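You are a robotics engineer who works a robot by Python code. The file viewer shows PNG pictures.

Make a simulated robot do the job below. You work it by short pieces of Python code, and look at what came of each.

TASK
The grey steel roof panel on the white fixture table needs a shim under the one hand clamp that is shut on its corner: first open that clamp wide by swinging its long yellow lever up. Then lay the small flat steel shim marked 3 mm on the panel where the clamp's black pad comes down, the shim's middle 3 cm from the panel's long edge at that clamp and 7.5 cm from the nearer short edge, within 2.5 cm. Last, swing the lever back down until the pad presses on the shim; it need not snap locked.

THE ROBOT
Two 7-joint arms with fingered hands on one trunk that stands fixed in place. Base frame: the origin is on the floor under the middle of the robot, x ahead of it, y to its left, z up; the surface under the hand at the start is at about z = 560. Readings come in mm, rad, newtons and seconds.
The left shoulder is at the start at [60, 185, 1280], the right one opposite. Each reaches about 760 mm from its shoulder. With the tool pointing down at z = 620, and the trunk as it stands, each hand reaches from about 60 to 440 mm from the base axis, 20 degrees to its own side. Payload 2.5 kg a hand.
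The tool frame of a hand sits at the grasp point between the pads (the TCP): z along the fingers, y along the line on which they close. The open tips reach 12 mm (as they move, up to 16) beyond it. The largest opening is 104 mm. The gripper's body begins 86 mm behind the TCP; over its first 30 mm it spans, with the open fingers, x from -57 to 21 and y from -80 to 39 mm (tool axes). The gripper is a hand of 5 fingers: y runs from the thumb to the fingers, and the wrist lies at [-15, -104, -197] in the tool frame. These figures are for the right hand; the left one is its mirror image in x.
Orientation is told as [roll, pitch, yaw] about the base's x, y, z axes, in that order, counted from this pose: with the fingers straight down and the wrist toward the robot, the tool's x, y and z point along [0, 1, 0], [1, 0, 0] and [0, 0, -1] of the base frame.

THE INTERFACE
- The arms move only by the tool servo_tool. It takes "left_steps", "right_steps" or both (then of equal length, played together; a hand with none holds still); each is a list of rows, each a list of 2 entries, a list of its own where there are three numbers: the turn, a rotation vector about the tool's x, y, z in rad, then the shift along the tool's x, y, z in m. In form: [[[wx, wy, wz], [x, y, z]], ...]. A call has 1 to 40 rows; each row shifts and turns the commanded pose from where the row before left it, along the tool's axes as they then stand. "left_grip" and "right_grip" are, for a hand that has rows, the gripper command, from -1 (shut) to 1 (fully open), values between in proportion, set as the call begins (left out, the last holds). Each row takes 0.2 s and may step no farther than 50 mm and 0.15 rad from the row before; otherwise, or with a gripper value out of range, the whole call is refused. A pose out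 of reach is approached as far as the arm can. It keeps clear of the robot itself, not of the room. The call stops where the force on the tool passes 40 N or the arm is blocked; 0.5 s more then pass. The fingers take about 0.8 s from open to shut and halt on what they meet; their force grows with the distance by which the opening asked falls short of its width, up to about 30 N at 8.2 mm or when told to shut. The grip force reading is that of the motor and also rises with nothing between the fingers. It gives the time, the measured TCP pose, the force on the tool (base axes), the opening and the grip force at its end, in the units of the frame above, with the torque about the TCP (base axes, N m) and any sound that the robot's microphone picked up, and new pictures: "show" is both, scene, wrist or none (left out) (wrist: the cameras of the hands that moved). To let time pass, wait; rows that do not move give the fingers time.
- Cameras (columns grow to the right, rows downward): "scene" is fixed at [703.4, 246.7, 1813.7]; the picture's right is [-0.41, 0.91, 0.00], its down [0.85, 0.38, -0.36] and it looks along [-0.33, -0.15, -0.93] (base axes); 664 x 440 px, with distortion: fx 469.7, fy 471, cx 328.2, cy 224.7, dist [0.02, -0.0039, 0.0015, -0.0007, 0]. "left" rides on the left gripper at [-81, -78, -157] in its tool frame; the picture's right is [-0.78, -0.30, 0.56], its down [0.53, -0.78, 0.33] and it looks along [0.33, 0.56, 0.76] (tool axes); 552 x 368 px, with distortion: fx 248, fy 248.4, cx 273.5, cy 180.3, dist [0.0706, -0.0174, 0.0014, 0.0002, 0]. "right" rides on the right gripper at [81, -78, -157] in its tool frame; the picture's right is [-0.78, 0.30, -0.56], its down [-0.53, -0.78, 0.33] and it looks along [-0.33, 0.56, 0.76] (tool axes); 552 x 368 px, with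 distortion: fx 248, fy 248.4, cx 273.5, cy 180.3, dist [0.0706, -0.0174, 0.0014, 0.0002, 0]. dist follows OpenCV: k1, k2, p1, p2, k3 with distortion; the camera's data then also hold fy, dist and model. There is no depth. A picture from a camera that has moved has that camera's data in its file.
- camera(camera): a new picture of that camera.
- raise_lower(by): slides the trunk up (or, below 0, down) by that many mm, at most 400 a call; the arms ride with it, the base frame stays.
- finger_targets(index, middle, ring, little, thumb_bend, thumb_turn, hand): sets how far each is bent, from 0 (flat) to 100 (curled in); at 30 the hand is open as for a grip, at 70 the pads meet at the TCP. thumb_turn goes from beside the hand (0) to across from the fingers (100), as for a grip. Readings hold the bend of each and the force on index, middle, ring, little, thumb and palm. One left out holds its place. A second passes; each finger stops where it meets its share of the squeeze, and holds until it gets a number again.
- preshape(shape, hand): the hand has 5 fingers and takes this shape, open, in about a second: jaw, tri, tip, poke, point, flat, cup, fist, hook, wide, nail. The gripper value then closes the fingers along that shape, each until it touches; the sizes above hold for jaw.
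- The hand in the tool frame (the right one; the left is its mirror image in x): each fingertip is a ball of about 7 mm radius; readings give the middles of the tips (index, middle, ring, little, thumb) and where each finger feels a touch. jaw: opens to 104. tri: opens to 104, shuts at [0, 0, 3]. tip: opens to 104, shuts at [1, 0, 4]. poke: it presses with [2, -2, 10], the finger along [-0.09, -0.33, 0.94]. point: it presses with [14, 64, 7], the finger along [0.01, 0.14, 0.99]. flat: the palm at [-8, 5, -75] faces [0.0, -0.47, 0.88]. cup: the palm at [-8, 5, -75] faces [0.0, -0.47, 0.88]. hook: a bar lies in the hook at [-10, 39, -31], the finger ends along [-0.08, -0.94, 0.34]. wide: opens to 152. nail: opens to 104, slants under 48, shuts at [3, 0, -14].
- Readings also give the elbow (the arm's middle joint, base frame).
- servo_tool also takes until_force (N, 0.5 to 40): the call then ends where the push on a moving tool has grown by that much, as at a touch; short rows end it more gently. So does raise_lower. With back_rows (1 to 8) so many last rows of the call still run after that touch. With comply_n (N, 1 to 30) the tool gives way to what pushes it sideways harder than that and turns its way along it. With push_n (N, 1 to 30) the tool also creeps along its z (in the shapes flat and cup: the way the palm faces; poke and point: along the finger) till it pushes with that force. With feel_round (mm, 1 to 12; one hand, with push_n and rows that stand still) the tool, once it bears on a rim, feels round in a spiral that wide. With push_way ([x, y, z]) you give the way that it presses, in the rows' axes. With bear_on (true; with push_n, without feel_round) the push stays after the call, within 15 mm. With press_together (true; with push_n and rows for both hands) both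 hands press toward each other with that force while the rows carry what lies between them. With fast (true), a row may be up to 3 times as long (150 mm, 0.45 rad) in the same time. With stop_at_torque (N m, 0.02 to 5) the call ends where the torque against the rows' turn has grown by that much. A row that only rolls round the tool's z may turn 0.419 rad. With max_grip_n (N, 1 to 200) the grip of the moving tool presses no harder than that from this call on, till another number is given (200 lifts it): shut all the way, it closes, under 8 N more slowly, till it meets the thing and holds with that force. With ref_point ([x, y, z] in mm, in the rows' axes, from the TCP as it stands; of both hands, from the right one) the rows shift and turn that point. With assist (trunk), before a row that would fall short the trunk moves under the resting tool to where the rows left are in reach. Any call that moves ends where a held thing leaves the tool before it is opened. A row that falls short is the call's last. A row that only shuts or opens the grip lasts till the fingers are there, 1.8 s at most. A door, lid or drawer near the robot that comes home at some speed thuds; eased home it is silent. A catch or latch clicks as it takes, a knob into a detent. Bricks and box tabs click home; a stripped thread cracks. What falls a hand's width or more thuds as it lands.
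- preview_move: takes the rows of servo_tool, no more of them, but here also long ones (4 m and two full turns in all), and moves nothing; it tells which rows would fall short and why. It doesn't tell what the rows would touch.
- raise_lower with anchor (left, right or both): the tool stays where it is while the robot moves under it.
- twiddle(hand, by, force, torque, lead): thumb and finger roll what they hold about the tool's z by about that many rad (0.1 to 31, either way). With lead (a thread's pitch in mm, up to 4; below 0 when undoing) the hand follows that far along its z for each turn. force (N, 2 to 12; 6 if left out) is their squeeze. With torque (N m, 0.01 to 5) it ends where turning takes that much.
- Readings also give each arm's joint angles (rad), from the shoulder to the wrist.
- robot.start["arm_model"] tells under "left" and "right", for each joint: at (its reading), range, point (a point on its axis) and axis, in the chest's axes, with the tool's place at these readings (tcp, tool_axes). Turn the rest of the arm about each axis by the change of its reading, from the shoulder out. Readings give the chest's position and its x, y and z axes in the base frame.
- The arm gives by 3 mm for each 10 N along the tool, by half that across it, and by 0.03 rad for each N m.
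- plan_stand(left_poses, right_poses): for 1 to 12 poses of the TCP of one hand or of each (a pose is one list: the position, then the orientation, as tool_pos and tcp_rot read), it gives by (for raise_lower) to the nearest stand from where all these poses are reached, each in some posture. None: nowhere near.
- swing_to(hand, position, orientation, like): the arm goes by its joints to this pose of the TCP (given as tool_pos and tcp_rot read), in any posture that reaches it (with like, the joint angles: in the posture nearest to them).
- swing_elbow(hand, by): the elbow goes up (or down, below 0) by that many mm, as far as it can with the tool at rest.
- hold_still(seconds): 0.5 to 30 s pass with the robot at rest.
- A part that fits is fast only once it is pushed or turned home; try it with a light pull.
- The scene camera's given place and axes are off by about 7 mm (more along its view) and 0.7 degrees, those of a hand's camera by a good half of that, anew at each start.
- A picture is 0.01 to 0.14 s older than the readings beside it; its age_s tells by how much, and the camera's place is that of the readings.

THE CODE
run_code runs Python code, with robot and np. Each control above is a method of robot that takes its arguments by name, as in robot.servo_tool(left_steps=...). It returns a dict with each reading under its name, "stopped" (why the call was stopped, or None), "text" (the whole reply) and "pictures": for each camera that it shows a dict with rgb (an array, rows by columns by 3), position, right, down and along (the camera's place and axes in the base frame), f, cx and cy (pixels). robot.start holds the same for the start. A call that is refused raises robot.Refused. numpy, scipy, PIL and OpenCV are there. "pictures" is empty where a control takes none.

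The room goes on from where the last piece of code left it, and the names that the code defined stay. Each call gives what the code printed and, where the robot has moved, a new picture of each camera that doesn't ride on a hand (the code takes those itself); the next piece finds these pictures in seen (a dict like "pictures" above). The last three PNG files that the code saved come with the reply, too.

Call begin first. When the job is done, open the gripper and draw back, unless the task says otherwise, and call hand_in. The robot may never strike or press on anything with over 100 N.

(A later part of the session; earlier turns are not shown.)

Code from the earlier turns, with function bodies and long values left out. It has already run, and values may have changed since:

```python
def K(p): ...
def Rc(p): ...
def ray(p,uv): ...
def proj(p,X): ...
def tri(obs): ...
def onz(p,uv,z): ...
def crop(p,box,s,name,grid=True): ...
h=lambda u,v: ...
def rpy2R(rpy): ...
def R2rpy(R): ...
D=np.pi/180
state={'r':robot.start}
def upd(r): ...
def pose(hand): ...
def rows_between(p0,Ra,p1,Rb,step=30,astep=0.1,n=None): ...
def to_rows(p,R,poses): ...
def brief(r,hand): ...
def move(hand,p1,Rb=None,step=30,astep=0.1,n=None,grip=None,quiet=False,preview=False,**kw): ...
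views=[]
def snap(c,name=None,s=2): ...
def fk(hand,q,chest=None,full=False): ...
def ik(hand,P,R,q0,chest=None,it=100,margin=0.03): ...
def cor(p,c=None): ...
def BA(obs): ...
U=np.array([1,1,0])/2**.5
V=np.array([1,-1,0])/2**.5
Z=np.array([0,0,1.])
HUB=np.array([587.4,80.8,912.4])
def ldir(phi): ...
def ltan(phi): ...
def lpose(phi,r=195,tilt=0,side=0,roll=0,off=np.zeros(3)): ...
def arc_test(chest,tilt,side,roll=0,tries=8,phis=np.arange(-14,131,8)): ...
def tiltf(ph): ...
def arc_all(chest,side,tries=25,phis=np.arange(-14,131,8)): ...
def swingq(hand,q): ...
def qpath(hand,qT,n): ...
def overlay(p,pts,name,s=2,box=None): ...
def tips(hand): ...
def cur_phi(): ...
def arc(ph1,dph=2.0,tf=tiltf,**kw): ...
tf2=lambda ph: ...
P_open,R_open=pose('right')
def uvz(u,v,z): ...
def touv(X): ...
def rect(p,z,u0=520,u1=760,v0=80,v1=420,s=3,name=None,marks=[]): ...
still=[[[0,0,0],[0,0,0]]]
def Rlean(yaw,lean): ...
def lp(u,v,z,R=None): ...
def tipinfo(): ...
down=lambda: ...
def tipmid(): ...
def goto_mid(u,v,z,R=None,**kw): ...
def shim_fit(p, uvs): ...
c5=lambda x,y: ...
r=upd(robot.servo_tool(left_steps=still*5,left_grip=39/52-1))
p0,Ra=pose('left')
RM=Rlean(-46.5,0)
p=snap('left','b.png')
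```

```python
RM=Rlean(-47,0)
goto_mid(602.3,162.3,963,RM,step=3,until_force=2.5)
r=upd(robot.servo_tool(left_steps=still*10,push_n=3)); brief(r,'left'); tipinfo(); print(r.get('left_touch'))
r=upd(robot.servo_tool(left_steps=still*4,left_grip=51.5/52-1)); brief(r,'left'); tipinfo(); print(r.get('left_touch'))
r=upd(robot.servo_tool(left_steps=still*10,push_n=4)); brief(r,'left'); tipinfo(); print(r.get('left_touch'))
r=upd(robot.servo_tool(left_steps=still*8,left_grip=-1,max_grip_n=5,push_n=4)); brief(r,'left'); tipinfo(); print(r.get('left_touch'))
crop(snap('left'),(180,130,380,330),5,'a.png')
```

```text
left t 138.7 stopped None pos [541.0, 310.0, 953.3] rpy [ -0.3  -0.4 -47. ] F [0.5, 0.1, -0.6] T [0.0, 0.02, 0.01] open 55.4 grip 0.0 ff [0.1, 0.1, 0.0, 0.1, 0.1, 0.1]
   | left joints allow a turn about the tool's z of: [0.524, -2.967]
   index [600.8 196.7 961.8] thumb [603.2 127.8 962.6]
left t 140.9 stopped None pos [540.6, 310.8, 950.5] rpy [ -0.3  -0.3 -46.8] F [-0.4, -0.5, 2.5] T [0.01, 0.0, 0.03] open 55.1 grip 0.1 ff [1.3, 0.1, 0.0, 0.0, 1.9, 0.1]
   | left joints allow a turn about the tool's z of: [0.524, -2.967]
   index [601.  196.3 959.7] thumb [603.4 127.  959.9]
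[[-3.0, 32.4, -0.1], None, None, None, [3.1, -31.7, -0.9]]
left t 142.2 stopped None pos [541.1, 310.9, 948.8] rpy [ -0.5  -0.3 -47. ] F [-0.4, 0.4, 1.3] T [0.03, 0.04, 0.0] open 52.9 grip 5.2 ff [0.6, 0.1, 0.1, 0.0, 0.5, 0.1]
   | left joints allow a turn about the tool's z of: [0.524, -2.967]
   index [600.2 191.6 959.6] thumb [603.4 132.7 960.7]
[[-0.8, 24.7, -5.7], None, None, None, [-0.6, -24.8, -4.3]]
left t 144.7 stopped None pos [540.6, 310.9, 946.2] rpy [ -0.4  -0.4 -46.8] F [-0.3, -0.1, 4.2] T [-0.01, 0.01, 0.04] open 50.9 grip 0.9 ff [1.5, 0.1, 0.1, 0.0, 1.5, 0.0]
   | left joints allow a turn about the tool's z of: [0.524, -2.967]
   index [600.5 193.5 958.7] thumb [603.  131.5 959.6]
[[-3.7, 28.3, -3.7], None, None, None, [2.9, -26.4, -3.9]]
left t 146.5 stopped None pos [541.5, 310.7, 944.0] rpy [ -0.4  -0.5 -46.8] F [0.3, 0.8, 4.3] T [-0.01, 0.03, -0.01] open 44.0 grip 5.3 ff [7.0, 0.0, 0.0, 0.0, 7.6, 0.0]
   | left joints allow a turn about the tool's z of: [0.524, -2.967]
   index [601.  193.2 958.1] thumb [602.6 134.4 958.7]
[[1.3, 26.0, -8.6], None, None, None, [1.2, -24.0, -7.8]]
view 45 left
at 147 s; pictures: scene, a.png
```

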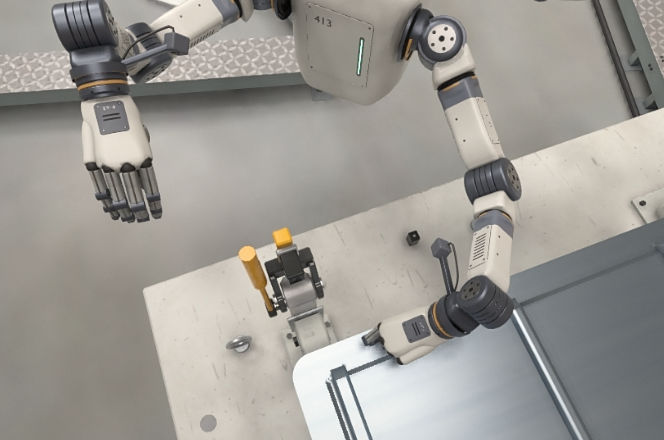

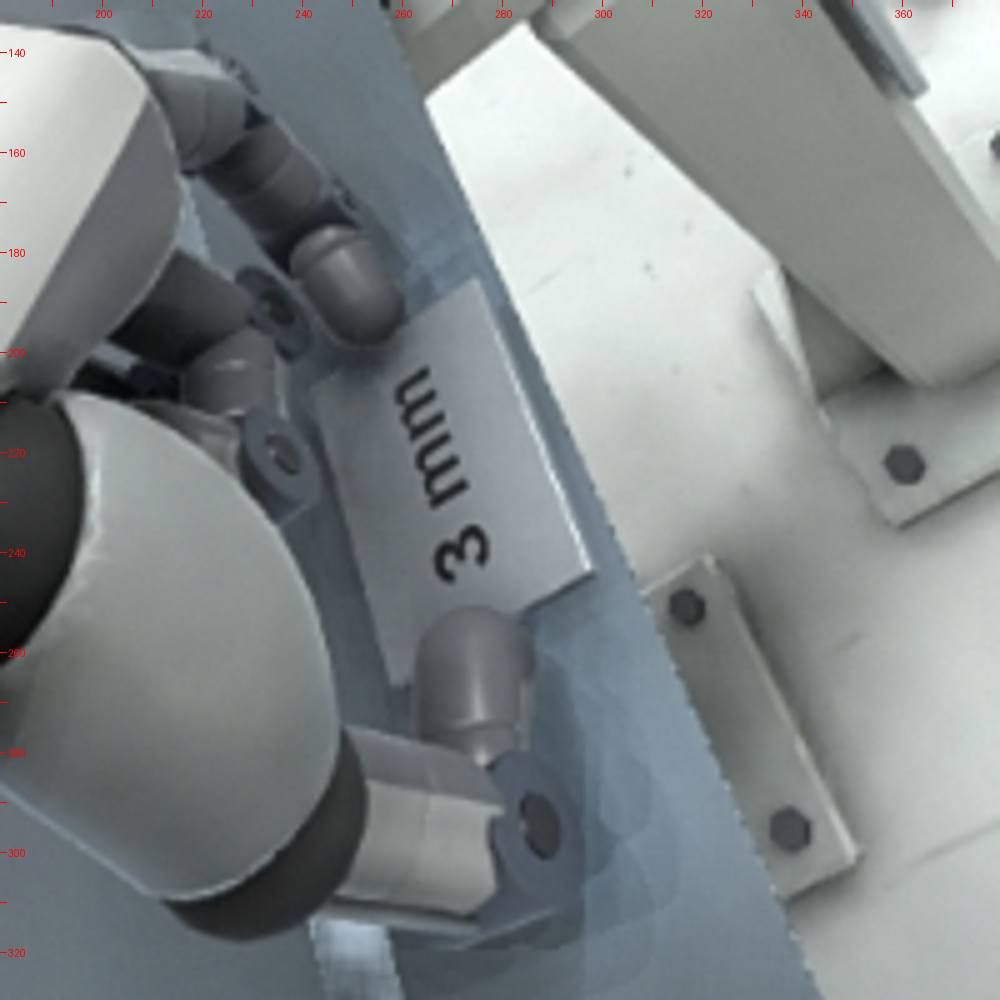

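```python
p0,Ra=pose('left')
r=move('left',p0+[0,0,6],n=3); tipinfo(); print(r.get('left_touch'))
r=upd(robot.hold_still(seconds=1)); brief(r,'left'); print(r.get('left_touch'))
crop(snap('left'),(180,130,380,330),5,'b.png')
```

```text
left t 147.4 stopped None pos [541.6, 310.9, 948.7] rpy [ -0.4  -0.3 -46.7] F [-0.8, -0.9, -0.1] T [0.04, -0.01, 0.01] open 44.1 grip 5.0 ff [5.4, 0.0, 0.1, 0.1, 5.3, 0.1]
   | left joints allow a turn about the tool's z of: [0.524, -2.967]
   index [601.3 193.2 962.7] thumb [601.9 133.7 963.1]
[[2.8, 26.5, -7.7], None, None, None, [1.4, -24.2, -7.7]]
left t 148.4 stopped None pos [541.6, 311.0, 948.8] rpy [ -0.5  -0.3 -46.9] F [-0.4, 0.4, -0.6] T [0.0, 0.03, -0.01] open 43.6 grip 4.6 ff [5.1, 0.1, 0.1, 0.0, 5.2, 0.0]
[[3.4, 26.9, -7.4], None, None, None, [3.4, -24.3, -6.7]]
view 46 left
at 148 s; pictures: scene, b.png
```

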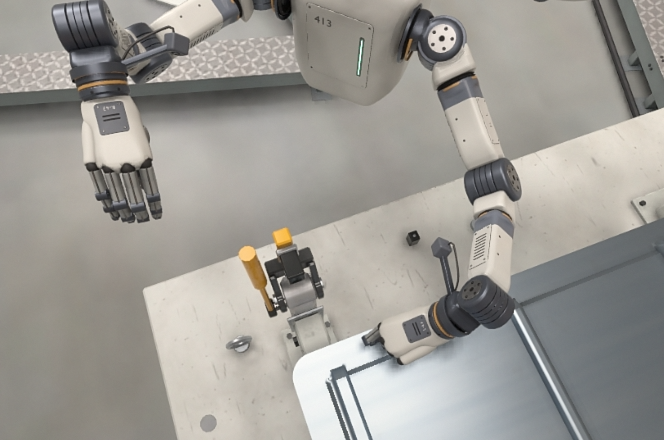

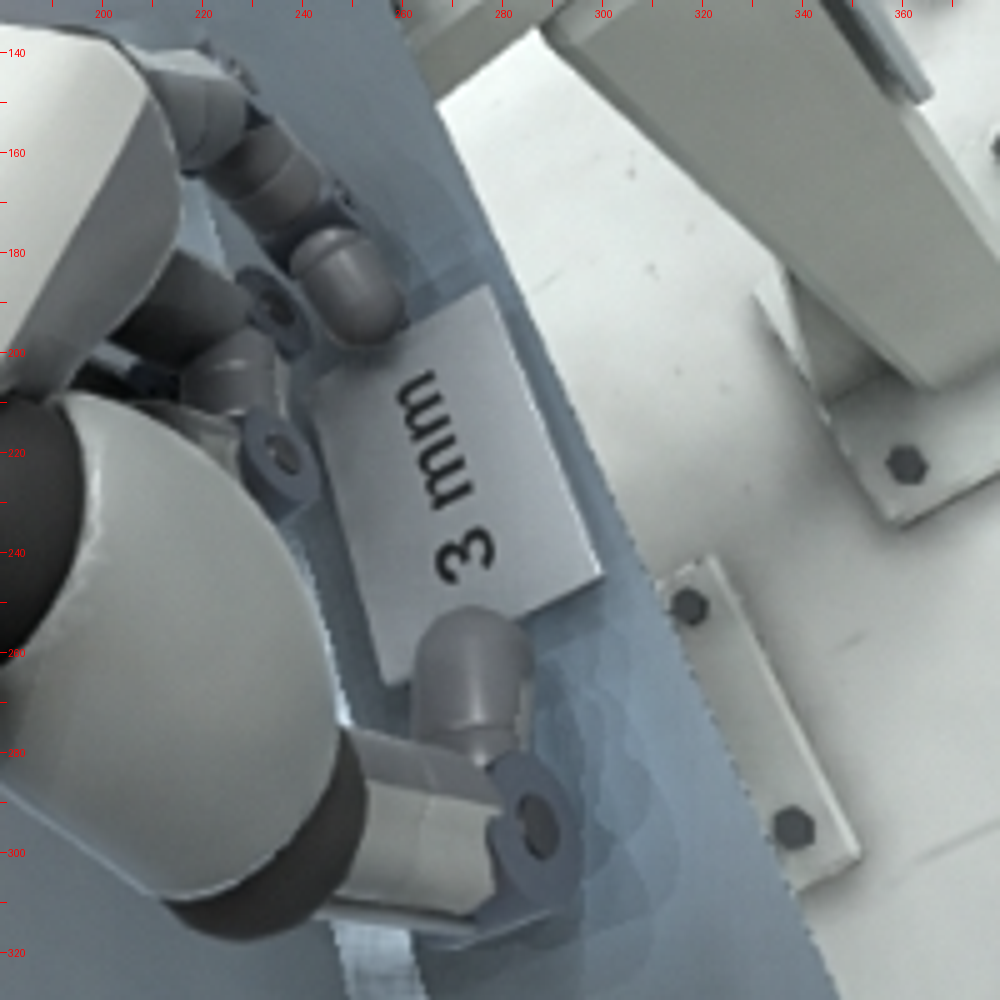

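```python
print(shim_fit(views[46],dict(ic=c5(312,385),ec=c5(487,286),ef=c5(605,574),i_f=c5(385,686))),tipmid())
RM=Rlean(-45,0)
goto_mid(601.5,170,966.5,n=3)
p0,Ra=pose('left'); move('left',p0+uvz(601,293,966.5)-uvz(*tipmid()),RM,preview=True)
r=goto_mid(601,240,966.5,RM,step=5,until_force=3); print(r.get('left_touch'))
if not r['stopped']:
    r=goto_mid(601,293,966.5,RM,step=5,until_force=3); print(r.get('left_touch'))
print(state['r']['left_joint angles'])
p=snap('left','a.png'); crop(p,(180,130,380,330),5,'b.png')
```

```text
(array([601.429, 165.017, 954.887]), array([ 1.923,  5.734, -1.515]), np.float64(1.0428941799883091)) [602.268 163.719 962.759]
left t 149.2 stopped None pos [545.8, 305.9, 953.3] rpy [ -0.5  -0.3 -46.9] F [-0.1, -0.9, 0.1] T [0.03, 0.02, -0.01] open 43.6 grip 4.8 ff [5.0, 0.0, 0.0, 0.0, 5.1, 0.0]
   | left joints allow a turn about the tool's z of: [0.524, -2.793]
   index [600.6 199.7 967.3] thumb [602.6 140.9 967.3]
every row is in reach
left fingertips at the last pose, as now bent (base frame): [[652.0, 197.0, 966.0], [636.0, 227.0, 1009.0], [645.0, 240.0, 1016.0], [653.0, 248.0, 1021.0], [610.0, 239.0, 966.0]]
left t 152.4 stopped None pos [593.8, 257.0, 949.8] rpy [ -0.1   0.2 -44.9] F [-0.6, -0.2, -1.4] T [0.0, -0.03, 0.03] open 43.6 grip 5.2 ff [4.9, 0.0, 0.0, 0.0, 5.0, 0.0]
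   | left joints allow a turn about the tool's z of: [0.175, -2.443]
   index [601.  268.4 963.5] thumb [600.9 209.5 964. ]
[[2.6, 25.8, -8.1], None, None, None, [4.2, -23.2, -6.8]]
left t 155.0 stopped None pos [631.8, 218.9, 955.3] rpy [ -0.1   0.1 -44.9] F [-0.7, 0.3, -0.1] T [0.01, -0.02, 0.02] open 43.5 grip 5.2 ff [4.9, 0.0, 0.0, 0.0, 4.9, 0.0]
   | left joints allow a turn about the tool's z of: [0.0, -1.92]
   index [600.9 322.2 969.1] thumb [602.1 261.8 969.2]
[[2.5, 26.1, -7.0], None, None, None, [3.6, -24.1, -6.4]]
[1.386, 0.372, -0.567, 0.524, 1.124, -1.386, -0.834]
view 47 left
at 155 s; pictures: scene, a.png, b.png
```

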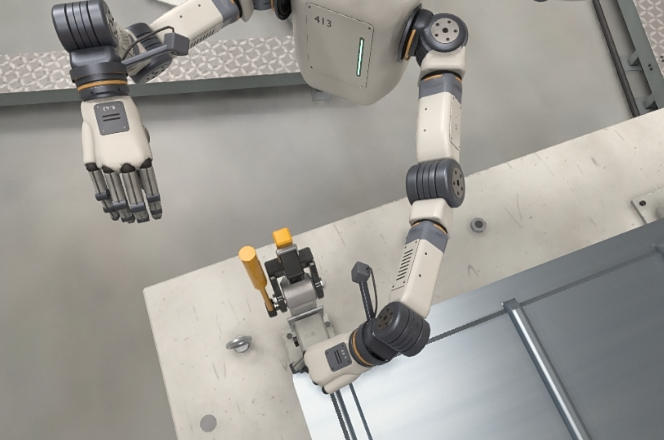

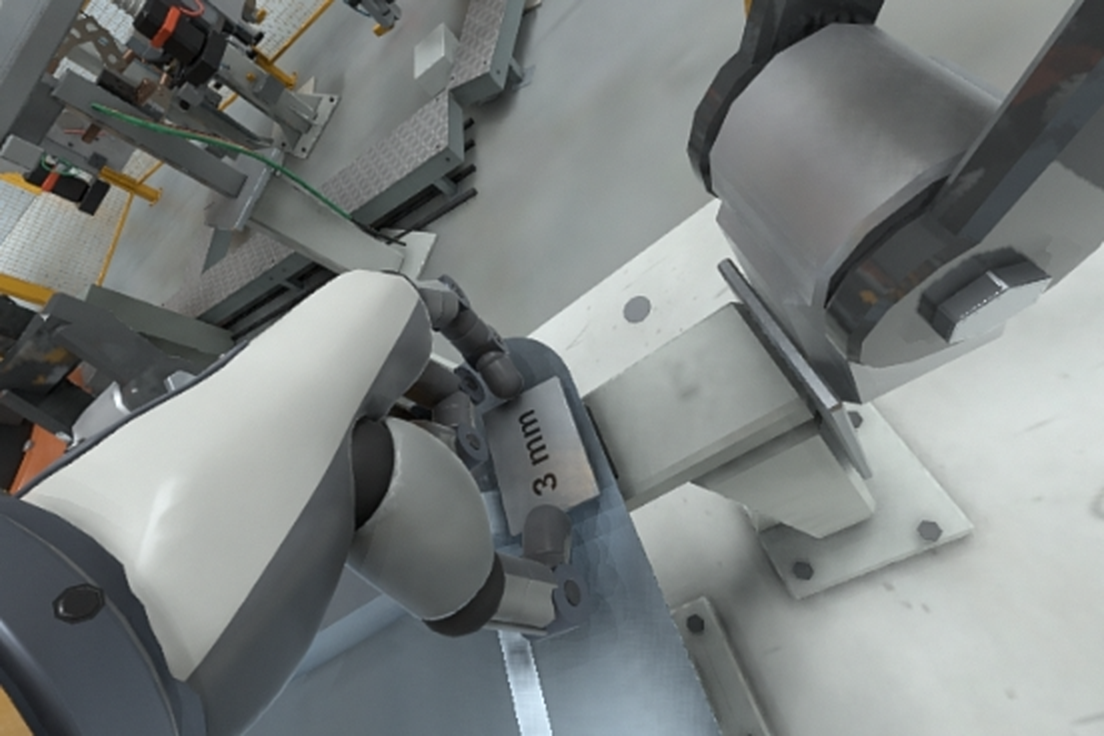

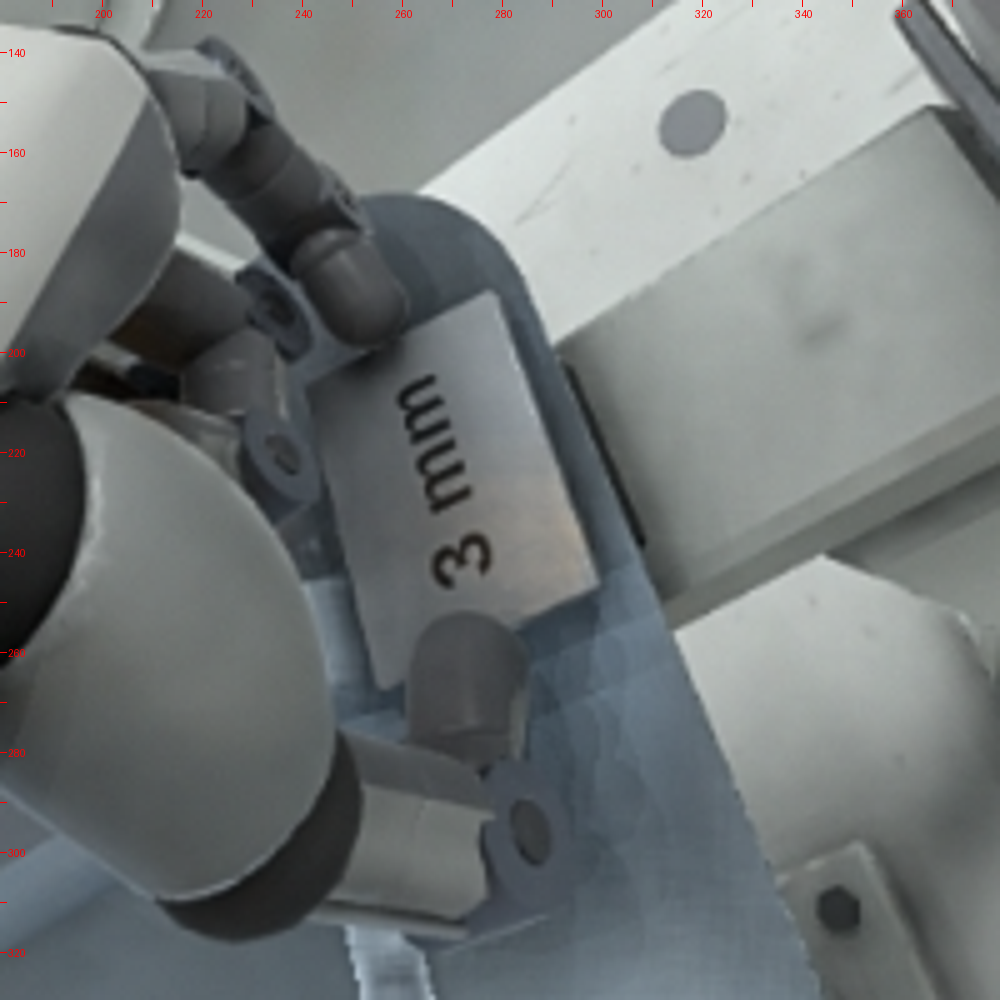

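```python
print(shim_fit(views[47],dict(ic=c5(307,385),ec=c5(494,291),ef=c5(599,584),i_f=c5(380,690))),tipmid())
r=goto_mid(601.5,293,962.5,RM,step=1.5,until_force=2); print(r.get('left_touch'))
r=upd(robot.servo_tool(left_steps=still*12,push_n=2.5)); brief(r,'left'); tipinfo(); print(r.get('left_touch'),r.get('left_mean force'))
p=snap('left'); crop(p,(180,130,380,330),5,'b.png')
rect(p,954.5,u0=560,u1=660,v0=240,v1=370,s=8,name='c.png',marks=[(612,285),(606,300)]);
```

```text
(array([601.268, 292.868, 960.687]), array([ 2.585,  7.441, -0.853]), np.float64(1.2986448718718793)) [601.5   291.978 969.15 ]
left t 156.2 stopped None pos [633.2, 216.8, 948.0] rpy [ -0.1  -0.2 -45.4] F [0.1, -0.3, -1.2] T [0.0, -0.02, -0.01] open 43.5 grip 4.7 ff [5.0, 0.1, 0.0, 0.0, 5.0, 0.0]
   | left joints allow a turn about the tool's z of: [0.0, -1.92]
   index [600.1 324.6 961.9] thumb [601.9 264.2 961.8]
[[3.2, 26.0, -8.0], None, None, None, [4.8, -25.3, -7.0]]
left t 158.8 stopped None pos [632.9, 217.7, 944.7] rpy [ -0.2  -0.5 -45.3] F [-0.5, -0.2, 2.5] T [-0.04, -0.06, -0.04] open 44.3 grip 5.4 ff [8.2, 0.0, 0.0, 0.0, 7.8, 0.1]
   | left joints allow a turn about the tool's z of: [0.0, -1.92]
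   index [600.6 323.7 958.7] thumb [600.4 264.9 959.6]
[[0.9, 25.9, -8.6], None, None, None, [1.7, -23.9, -6.7]] [-0.05, 0.16, 1.34]
view 48 left
at 159 s; pictures: scene, b.png, c.png
```

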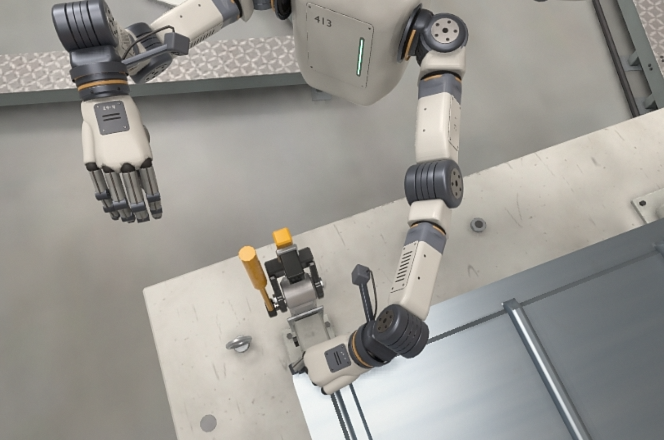

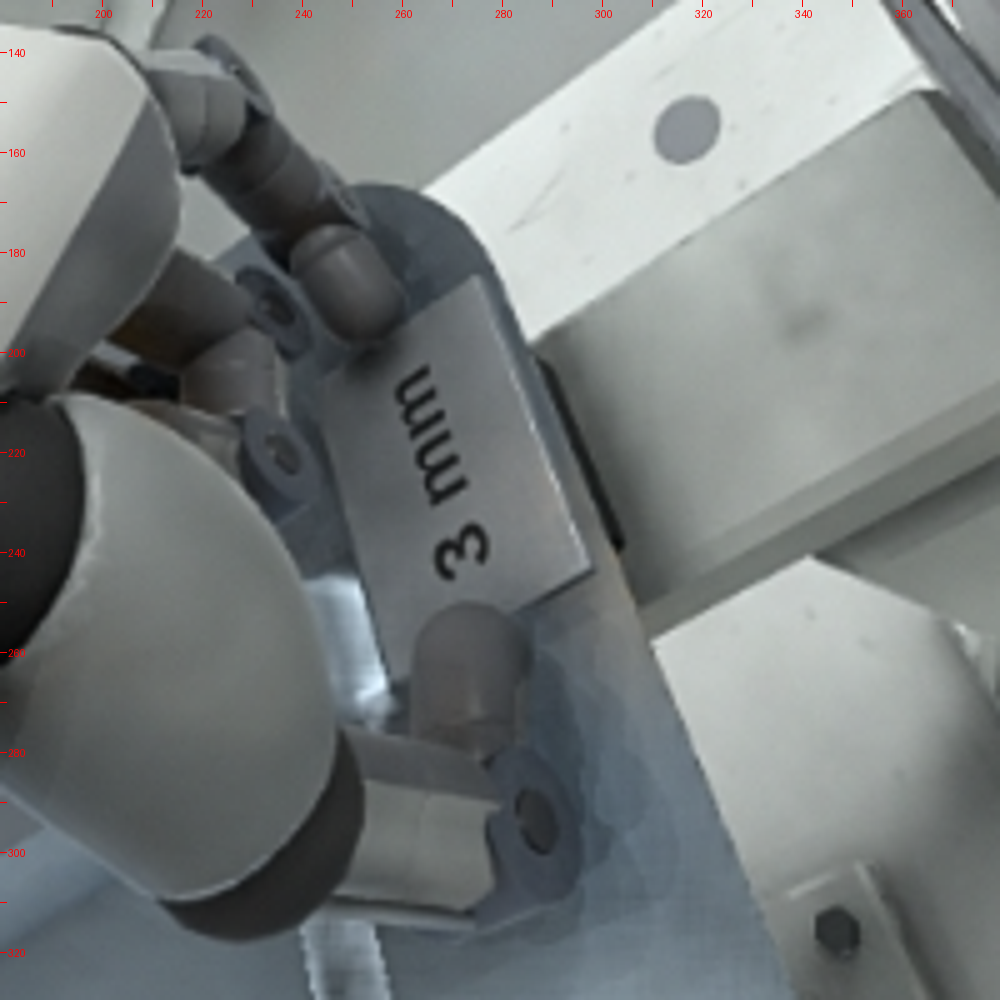

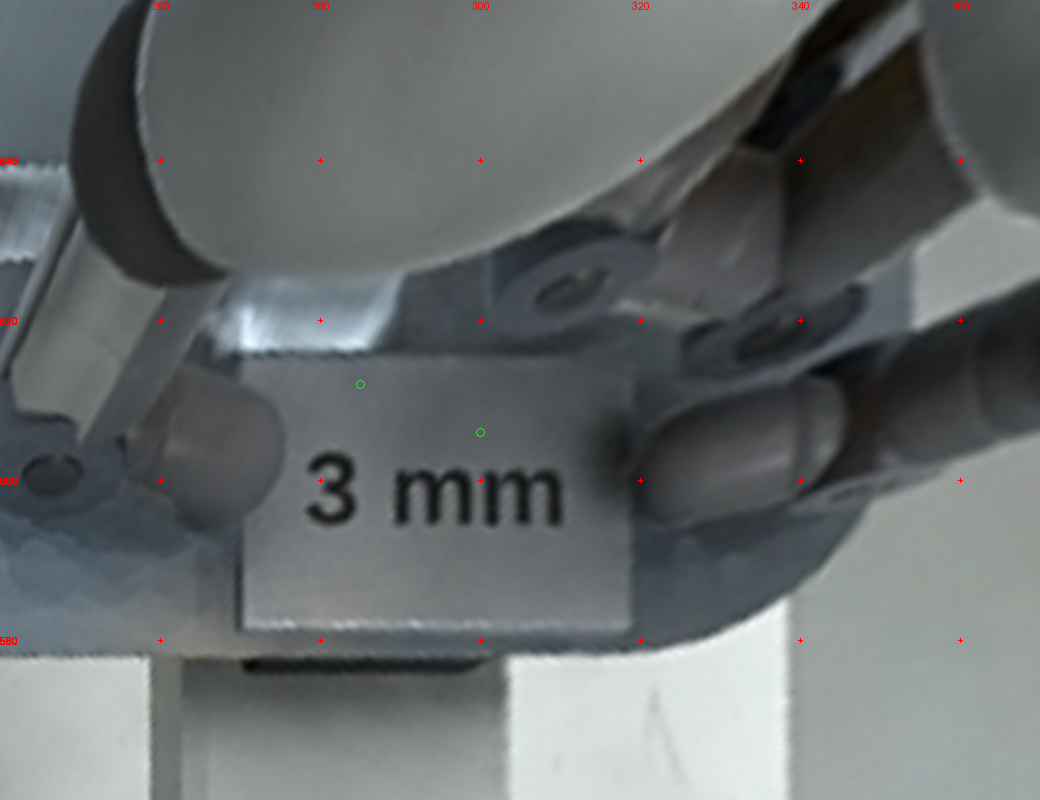

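```python
p0,Ra=pose('left')
move('left',p0-V*3+U*0.7+Z*0.5,n=4); tipinfo()
Rn=pose('left')[1]
r=upd(robot.servo_tool(left_steps=still*1+[[[0,0,0],(Rn.T@[0,0,0.0008]).tolist()]]*4+still*2,left_grip=55/52-1)); brief(r,'left'); tipinfo(); print(r.get('left_touch'))
crop(snap('left'),(180,130,380,330),5,'a.png')
p0,Ra=pose('left')
move('left',p0+[0,0,25],step=5); tipinfo()
p=snap('left','b.png')
rect(p,954,u0=560,u1=660,v0=240,v1=370,s=8,name='c.png',marks=[(612,285),(606,300)]);
```

```text
left t 159.9 stopped None pos [631.9, 220.3, 943.5] rpy [ -0.2  -0.5 -45.3] F [0.1, -1.1, 2.0] T [-0.02, -0.04, 0.03] open 44.8 grip 4.9 ff [8.6, 0.0, 0.0, 0.1, 6.8, 0.0]
   | left joints allow a turn about the tool's z of: [0.0, -1.92]
   index [600.9 321.8 958.6] thumb [601.4 262.7 958.6]
left t 162.4 stopped None pos [632.3, 219.2, 951.8] rpy [  0.2  -1.1 -45.6] F [-1.9, 0.9, 8.1] T [-0.22, -0.19, -0.04] open 56.5 grip 0.1 ff [8.0, 0.1, 0.1, 0.0, 0.1, 0.0]
   | left joints allow a turn about the tool's z of: [0.0, -1.92]
   index [601.8 330.2 960. ] thumb [602.8 258.2 962.4]
[[-3.0, 37.6, 2.4], None, None, None, None]
view 49 left
left t 163.9 stopped None pos [630.7, 218.9, 972.2] rpy [  0.2  -0.2 -45.4] F [0.1, 0.6, -0.6] T [0.02, -0.02, 0.01] open 55.0 grip 0.0 ff [0.0, 0.0, 0.0, 0.0, 0.0, 0.0]
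   | left joints allow a turn about the tool's z of: [0.0, -1.92]
   index [600.6 326.1 980. ] thumb [600.4 256.4 982.4]
view 50 left
at 164 s; pictures: scene, a.png, b.png, c.png
```

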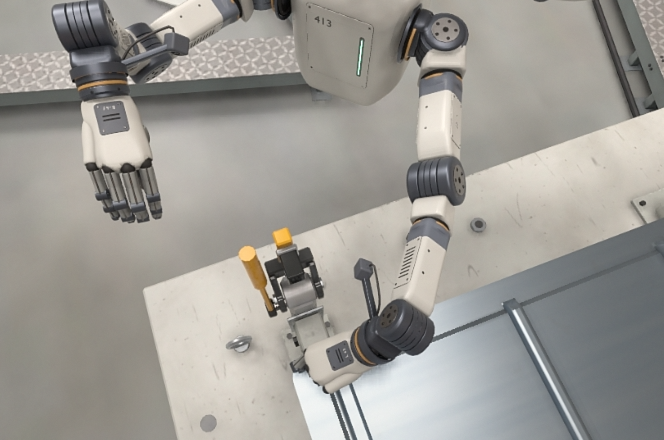

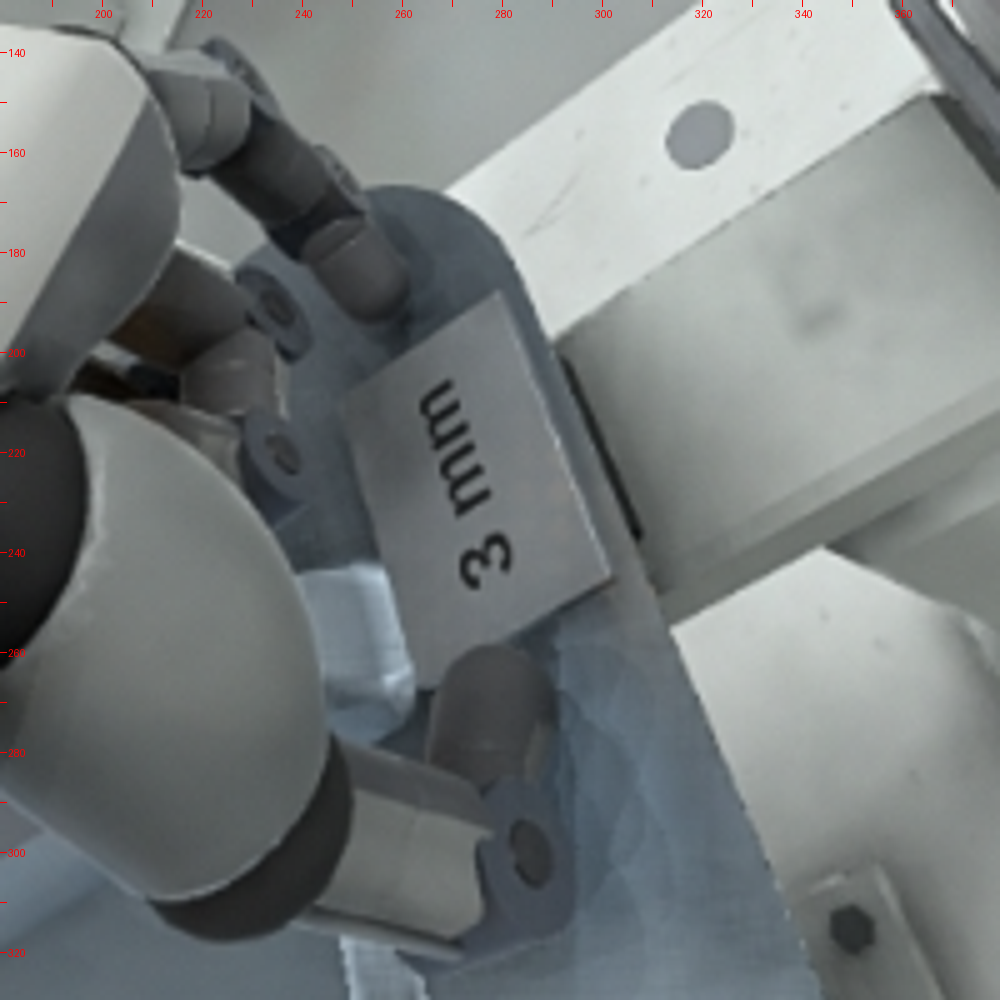

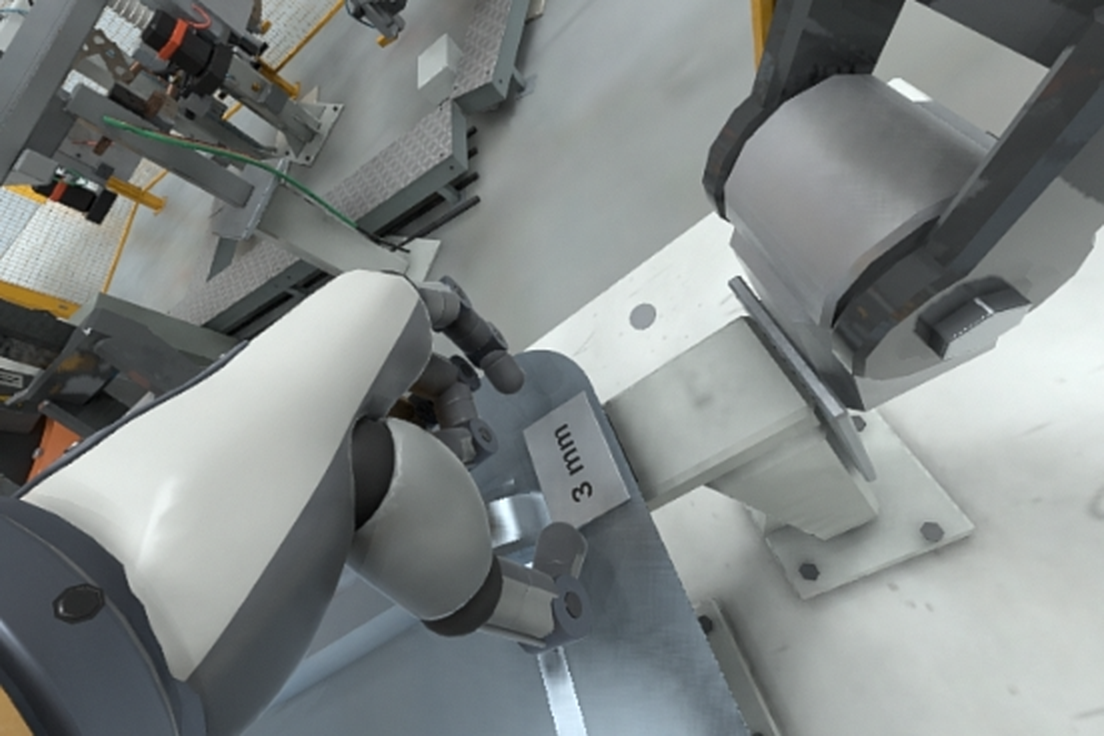

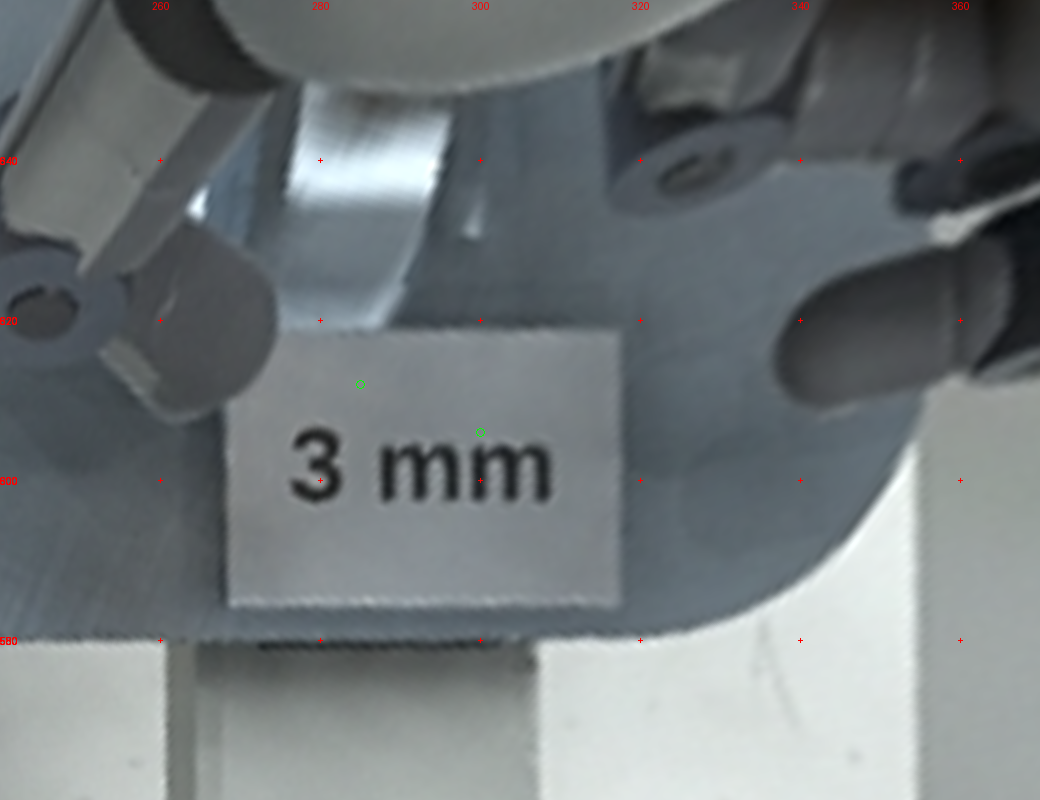

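```python
move('left',lp(600,270,1010,RM),RM,step=10)
move('left',lp(610,150,1030,RM),RM,step=20)
p=snap('left','a.png'); s=snap('scene')
rect(s,953,u0=560,u1=660,v0=240,v1=370,s=8,name='b.png',marks=[(611,284),(606,300)]);
rect(p,953,u0=560,u1=660,v0=240,v1=370,s=8,name='c.png',marks=[(611,284),(606,300)]);
```

```text
left t 165.1 stopped None pos [618.0, 234.6, 997.3] rpy [ -0.1  -0.1 -44.9] F [0.1, -0.7, -0.3] T [-0.03, 0.05, 0.02] open 55.0 grip 0.0 ff [0.1, 0.1, 0.0, 0.1, 0.0, 0.0]
   | left joints allow a turn about the tool's z of: [0.0, -2.094]
left t 167.1 stopped None pos [536.7, 326.5, 1016.3] rpy [ -0.2  -0.1 -44.9] F [0.3, 0.3, 0.0] T [0.01, 0.03, -0.03] open 55.0 grip 0.1 ff [0.0, 0.0, 0.0, 0.0, 0.0, 0.0]
   | left joints allow a turn about the tool's z of: [0.349, -2.793]
view 51 left
view 52 scene
at 167 s; pictures: scene, a.png, b.png, c.png
```

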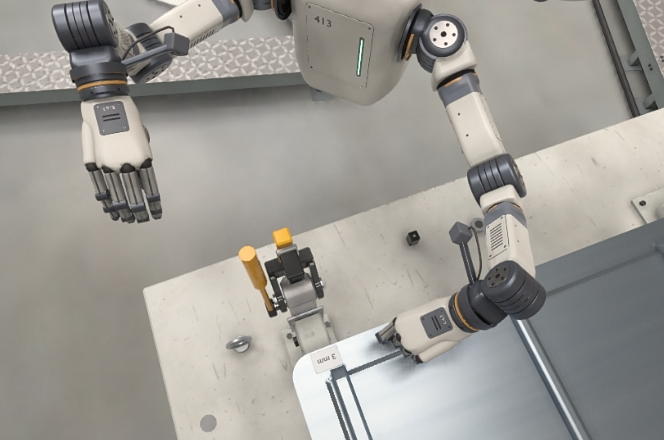

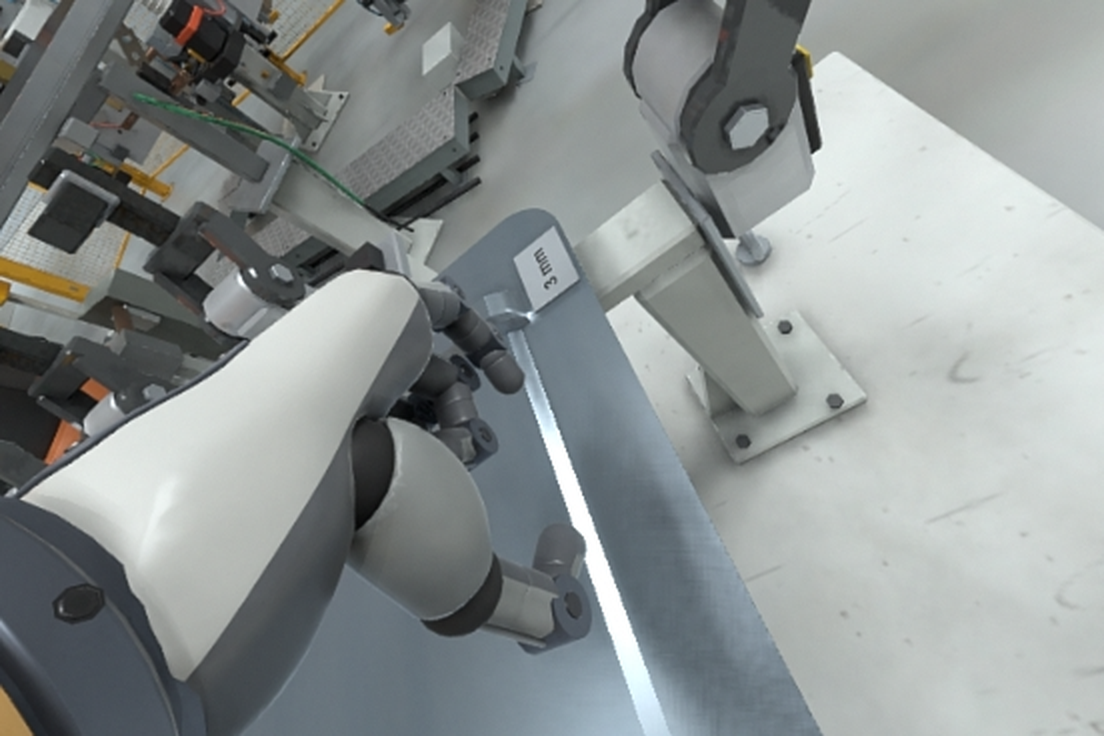

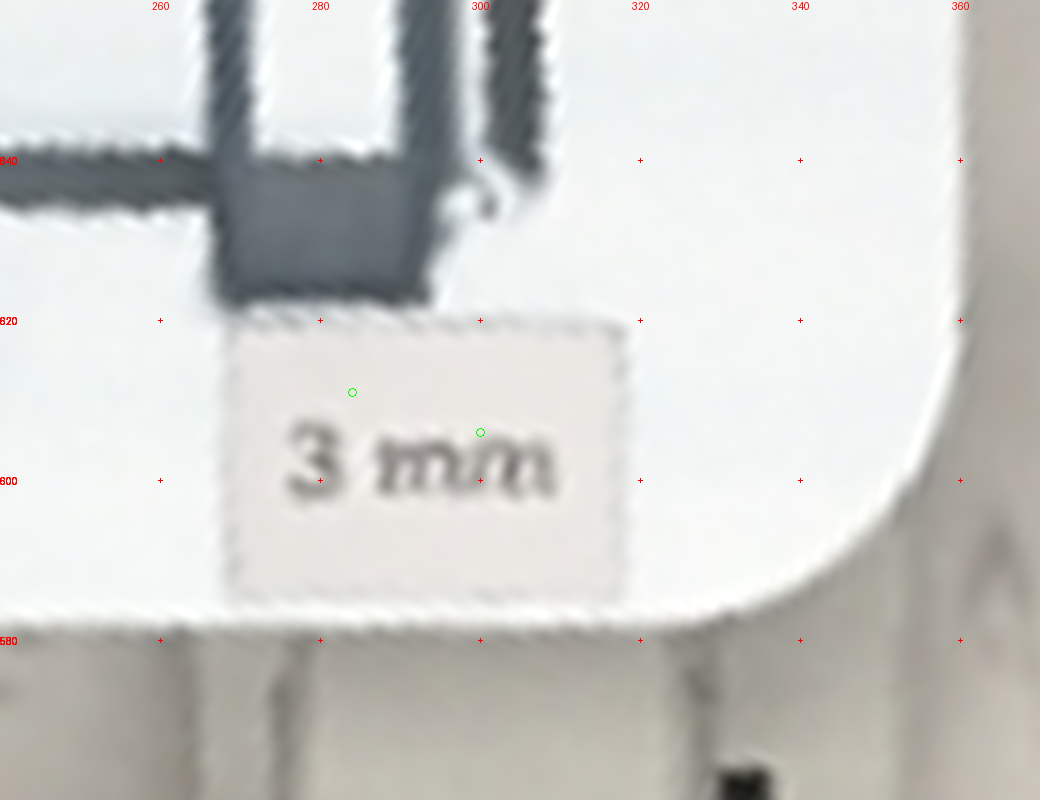

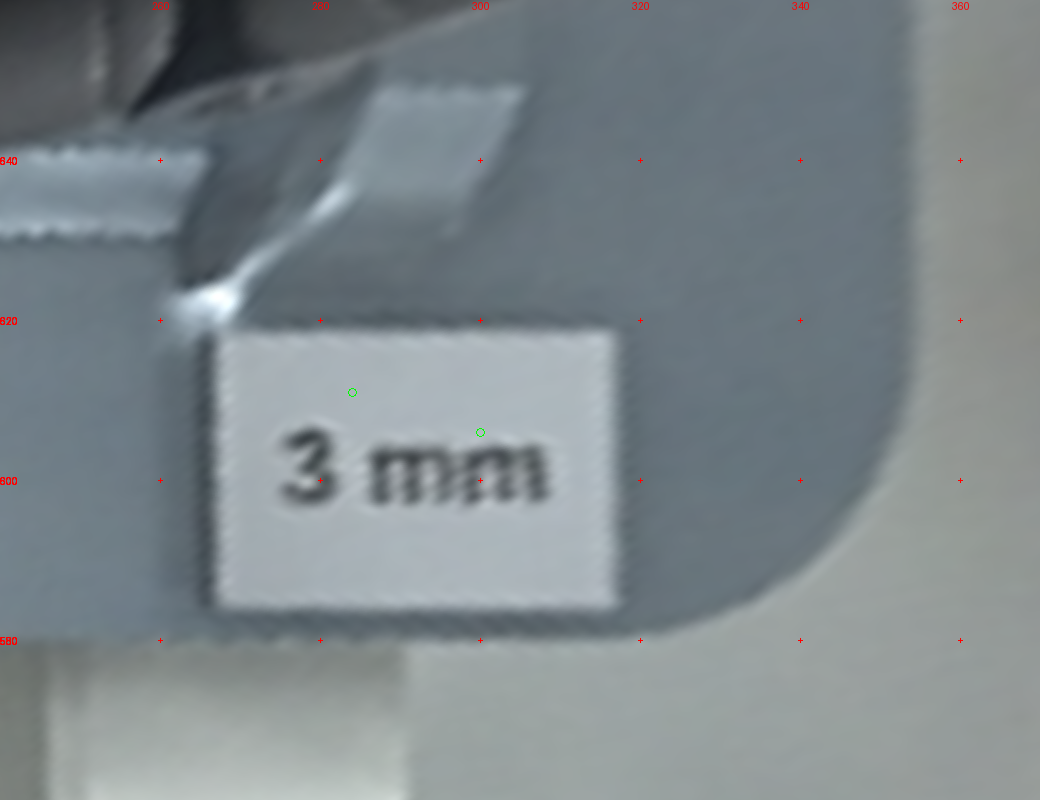

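```python
move('right',P_open+ldir(80*D)*80,R_open,step=25)
move('right',P_open+ldir(80*D)*45,R_open,step=10,until_force=4)
overlay(snap('right'),[HUB+230*ldir(80.5*D),HUB+122*ldir(80.5*D)]+tips('right'),'a.png')
r=move('right',P_open,R_open,step=8,until_force=4)
snap('right','b.png');print(cur_phi(),state['r']['right_joint angles'])
```

```text
right t 168.8 stopped None pos [550.8, 49.0, 1190.9] rpy [-10.6 -21.7  47.9] F [0.1, 0.3, -0.1] T [0.02, 0.0, -0.03] open 49.9 grip 0.1 ff [0.0, 0.0, 0.1, 0.1, 0.0, 0.1]
   | right joints allow a turn about the tool's z of: [1.92, -1.047]
right t 170.6 stopped None pos [555.6, 52.6, 1155.4] rpy [-10.6 -21.8  47.9] F [0.1, -0.4, -0.3] T [0.0, -0.01, 0.05] open 49.9 grip 0.1 ff [0.0, 0.0, 0.0, 0.1, 0.0, 0.0]
   | right joints allow a turn about the tool's z of: [1.92, -1.047]
view 53 right
right t 172.8 stopped None pos [559.0, 61.2, 1109.9] rpy [-10.5 -21.7  47.8] F [-0.2, 0.2, -0.6] T [0.02, 0.01, 0.04] open 49.9 grip 0.0 ff [0.0, 0.0, 0.0, 0.0, 0.1, 0.0]
   | right joints allow a turn about the tool's z of: [2.094, -1.222]
view 54 right
(np.float64(80.25312164640312), np.float64(200.65131395425988), np.float64(-4.744639225486169)) [1.339, 0.182, -0.759, 1.527, 0.826, -1.326, 0.14]
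at 173 s; pictures: scene, a.png, b.png
```

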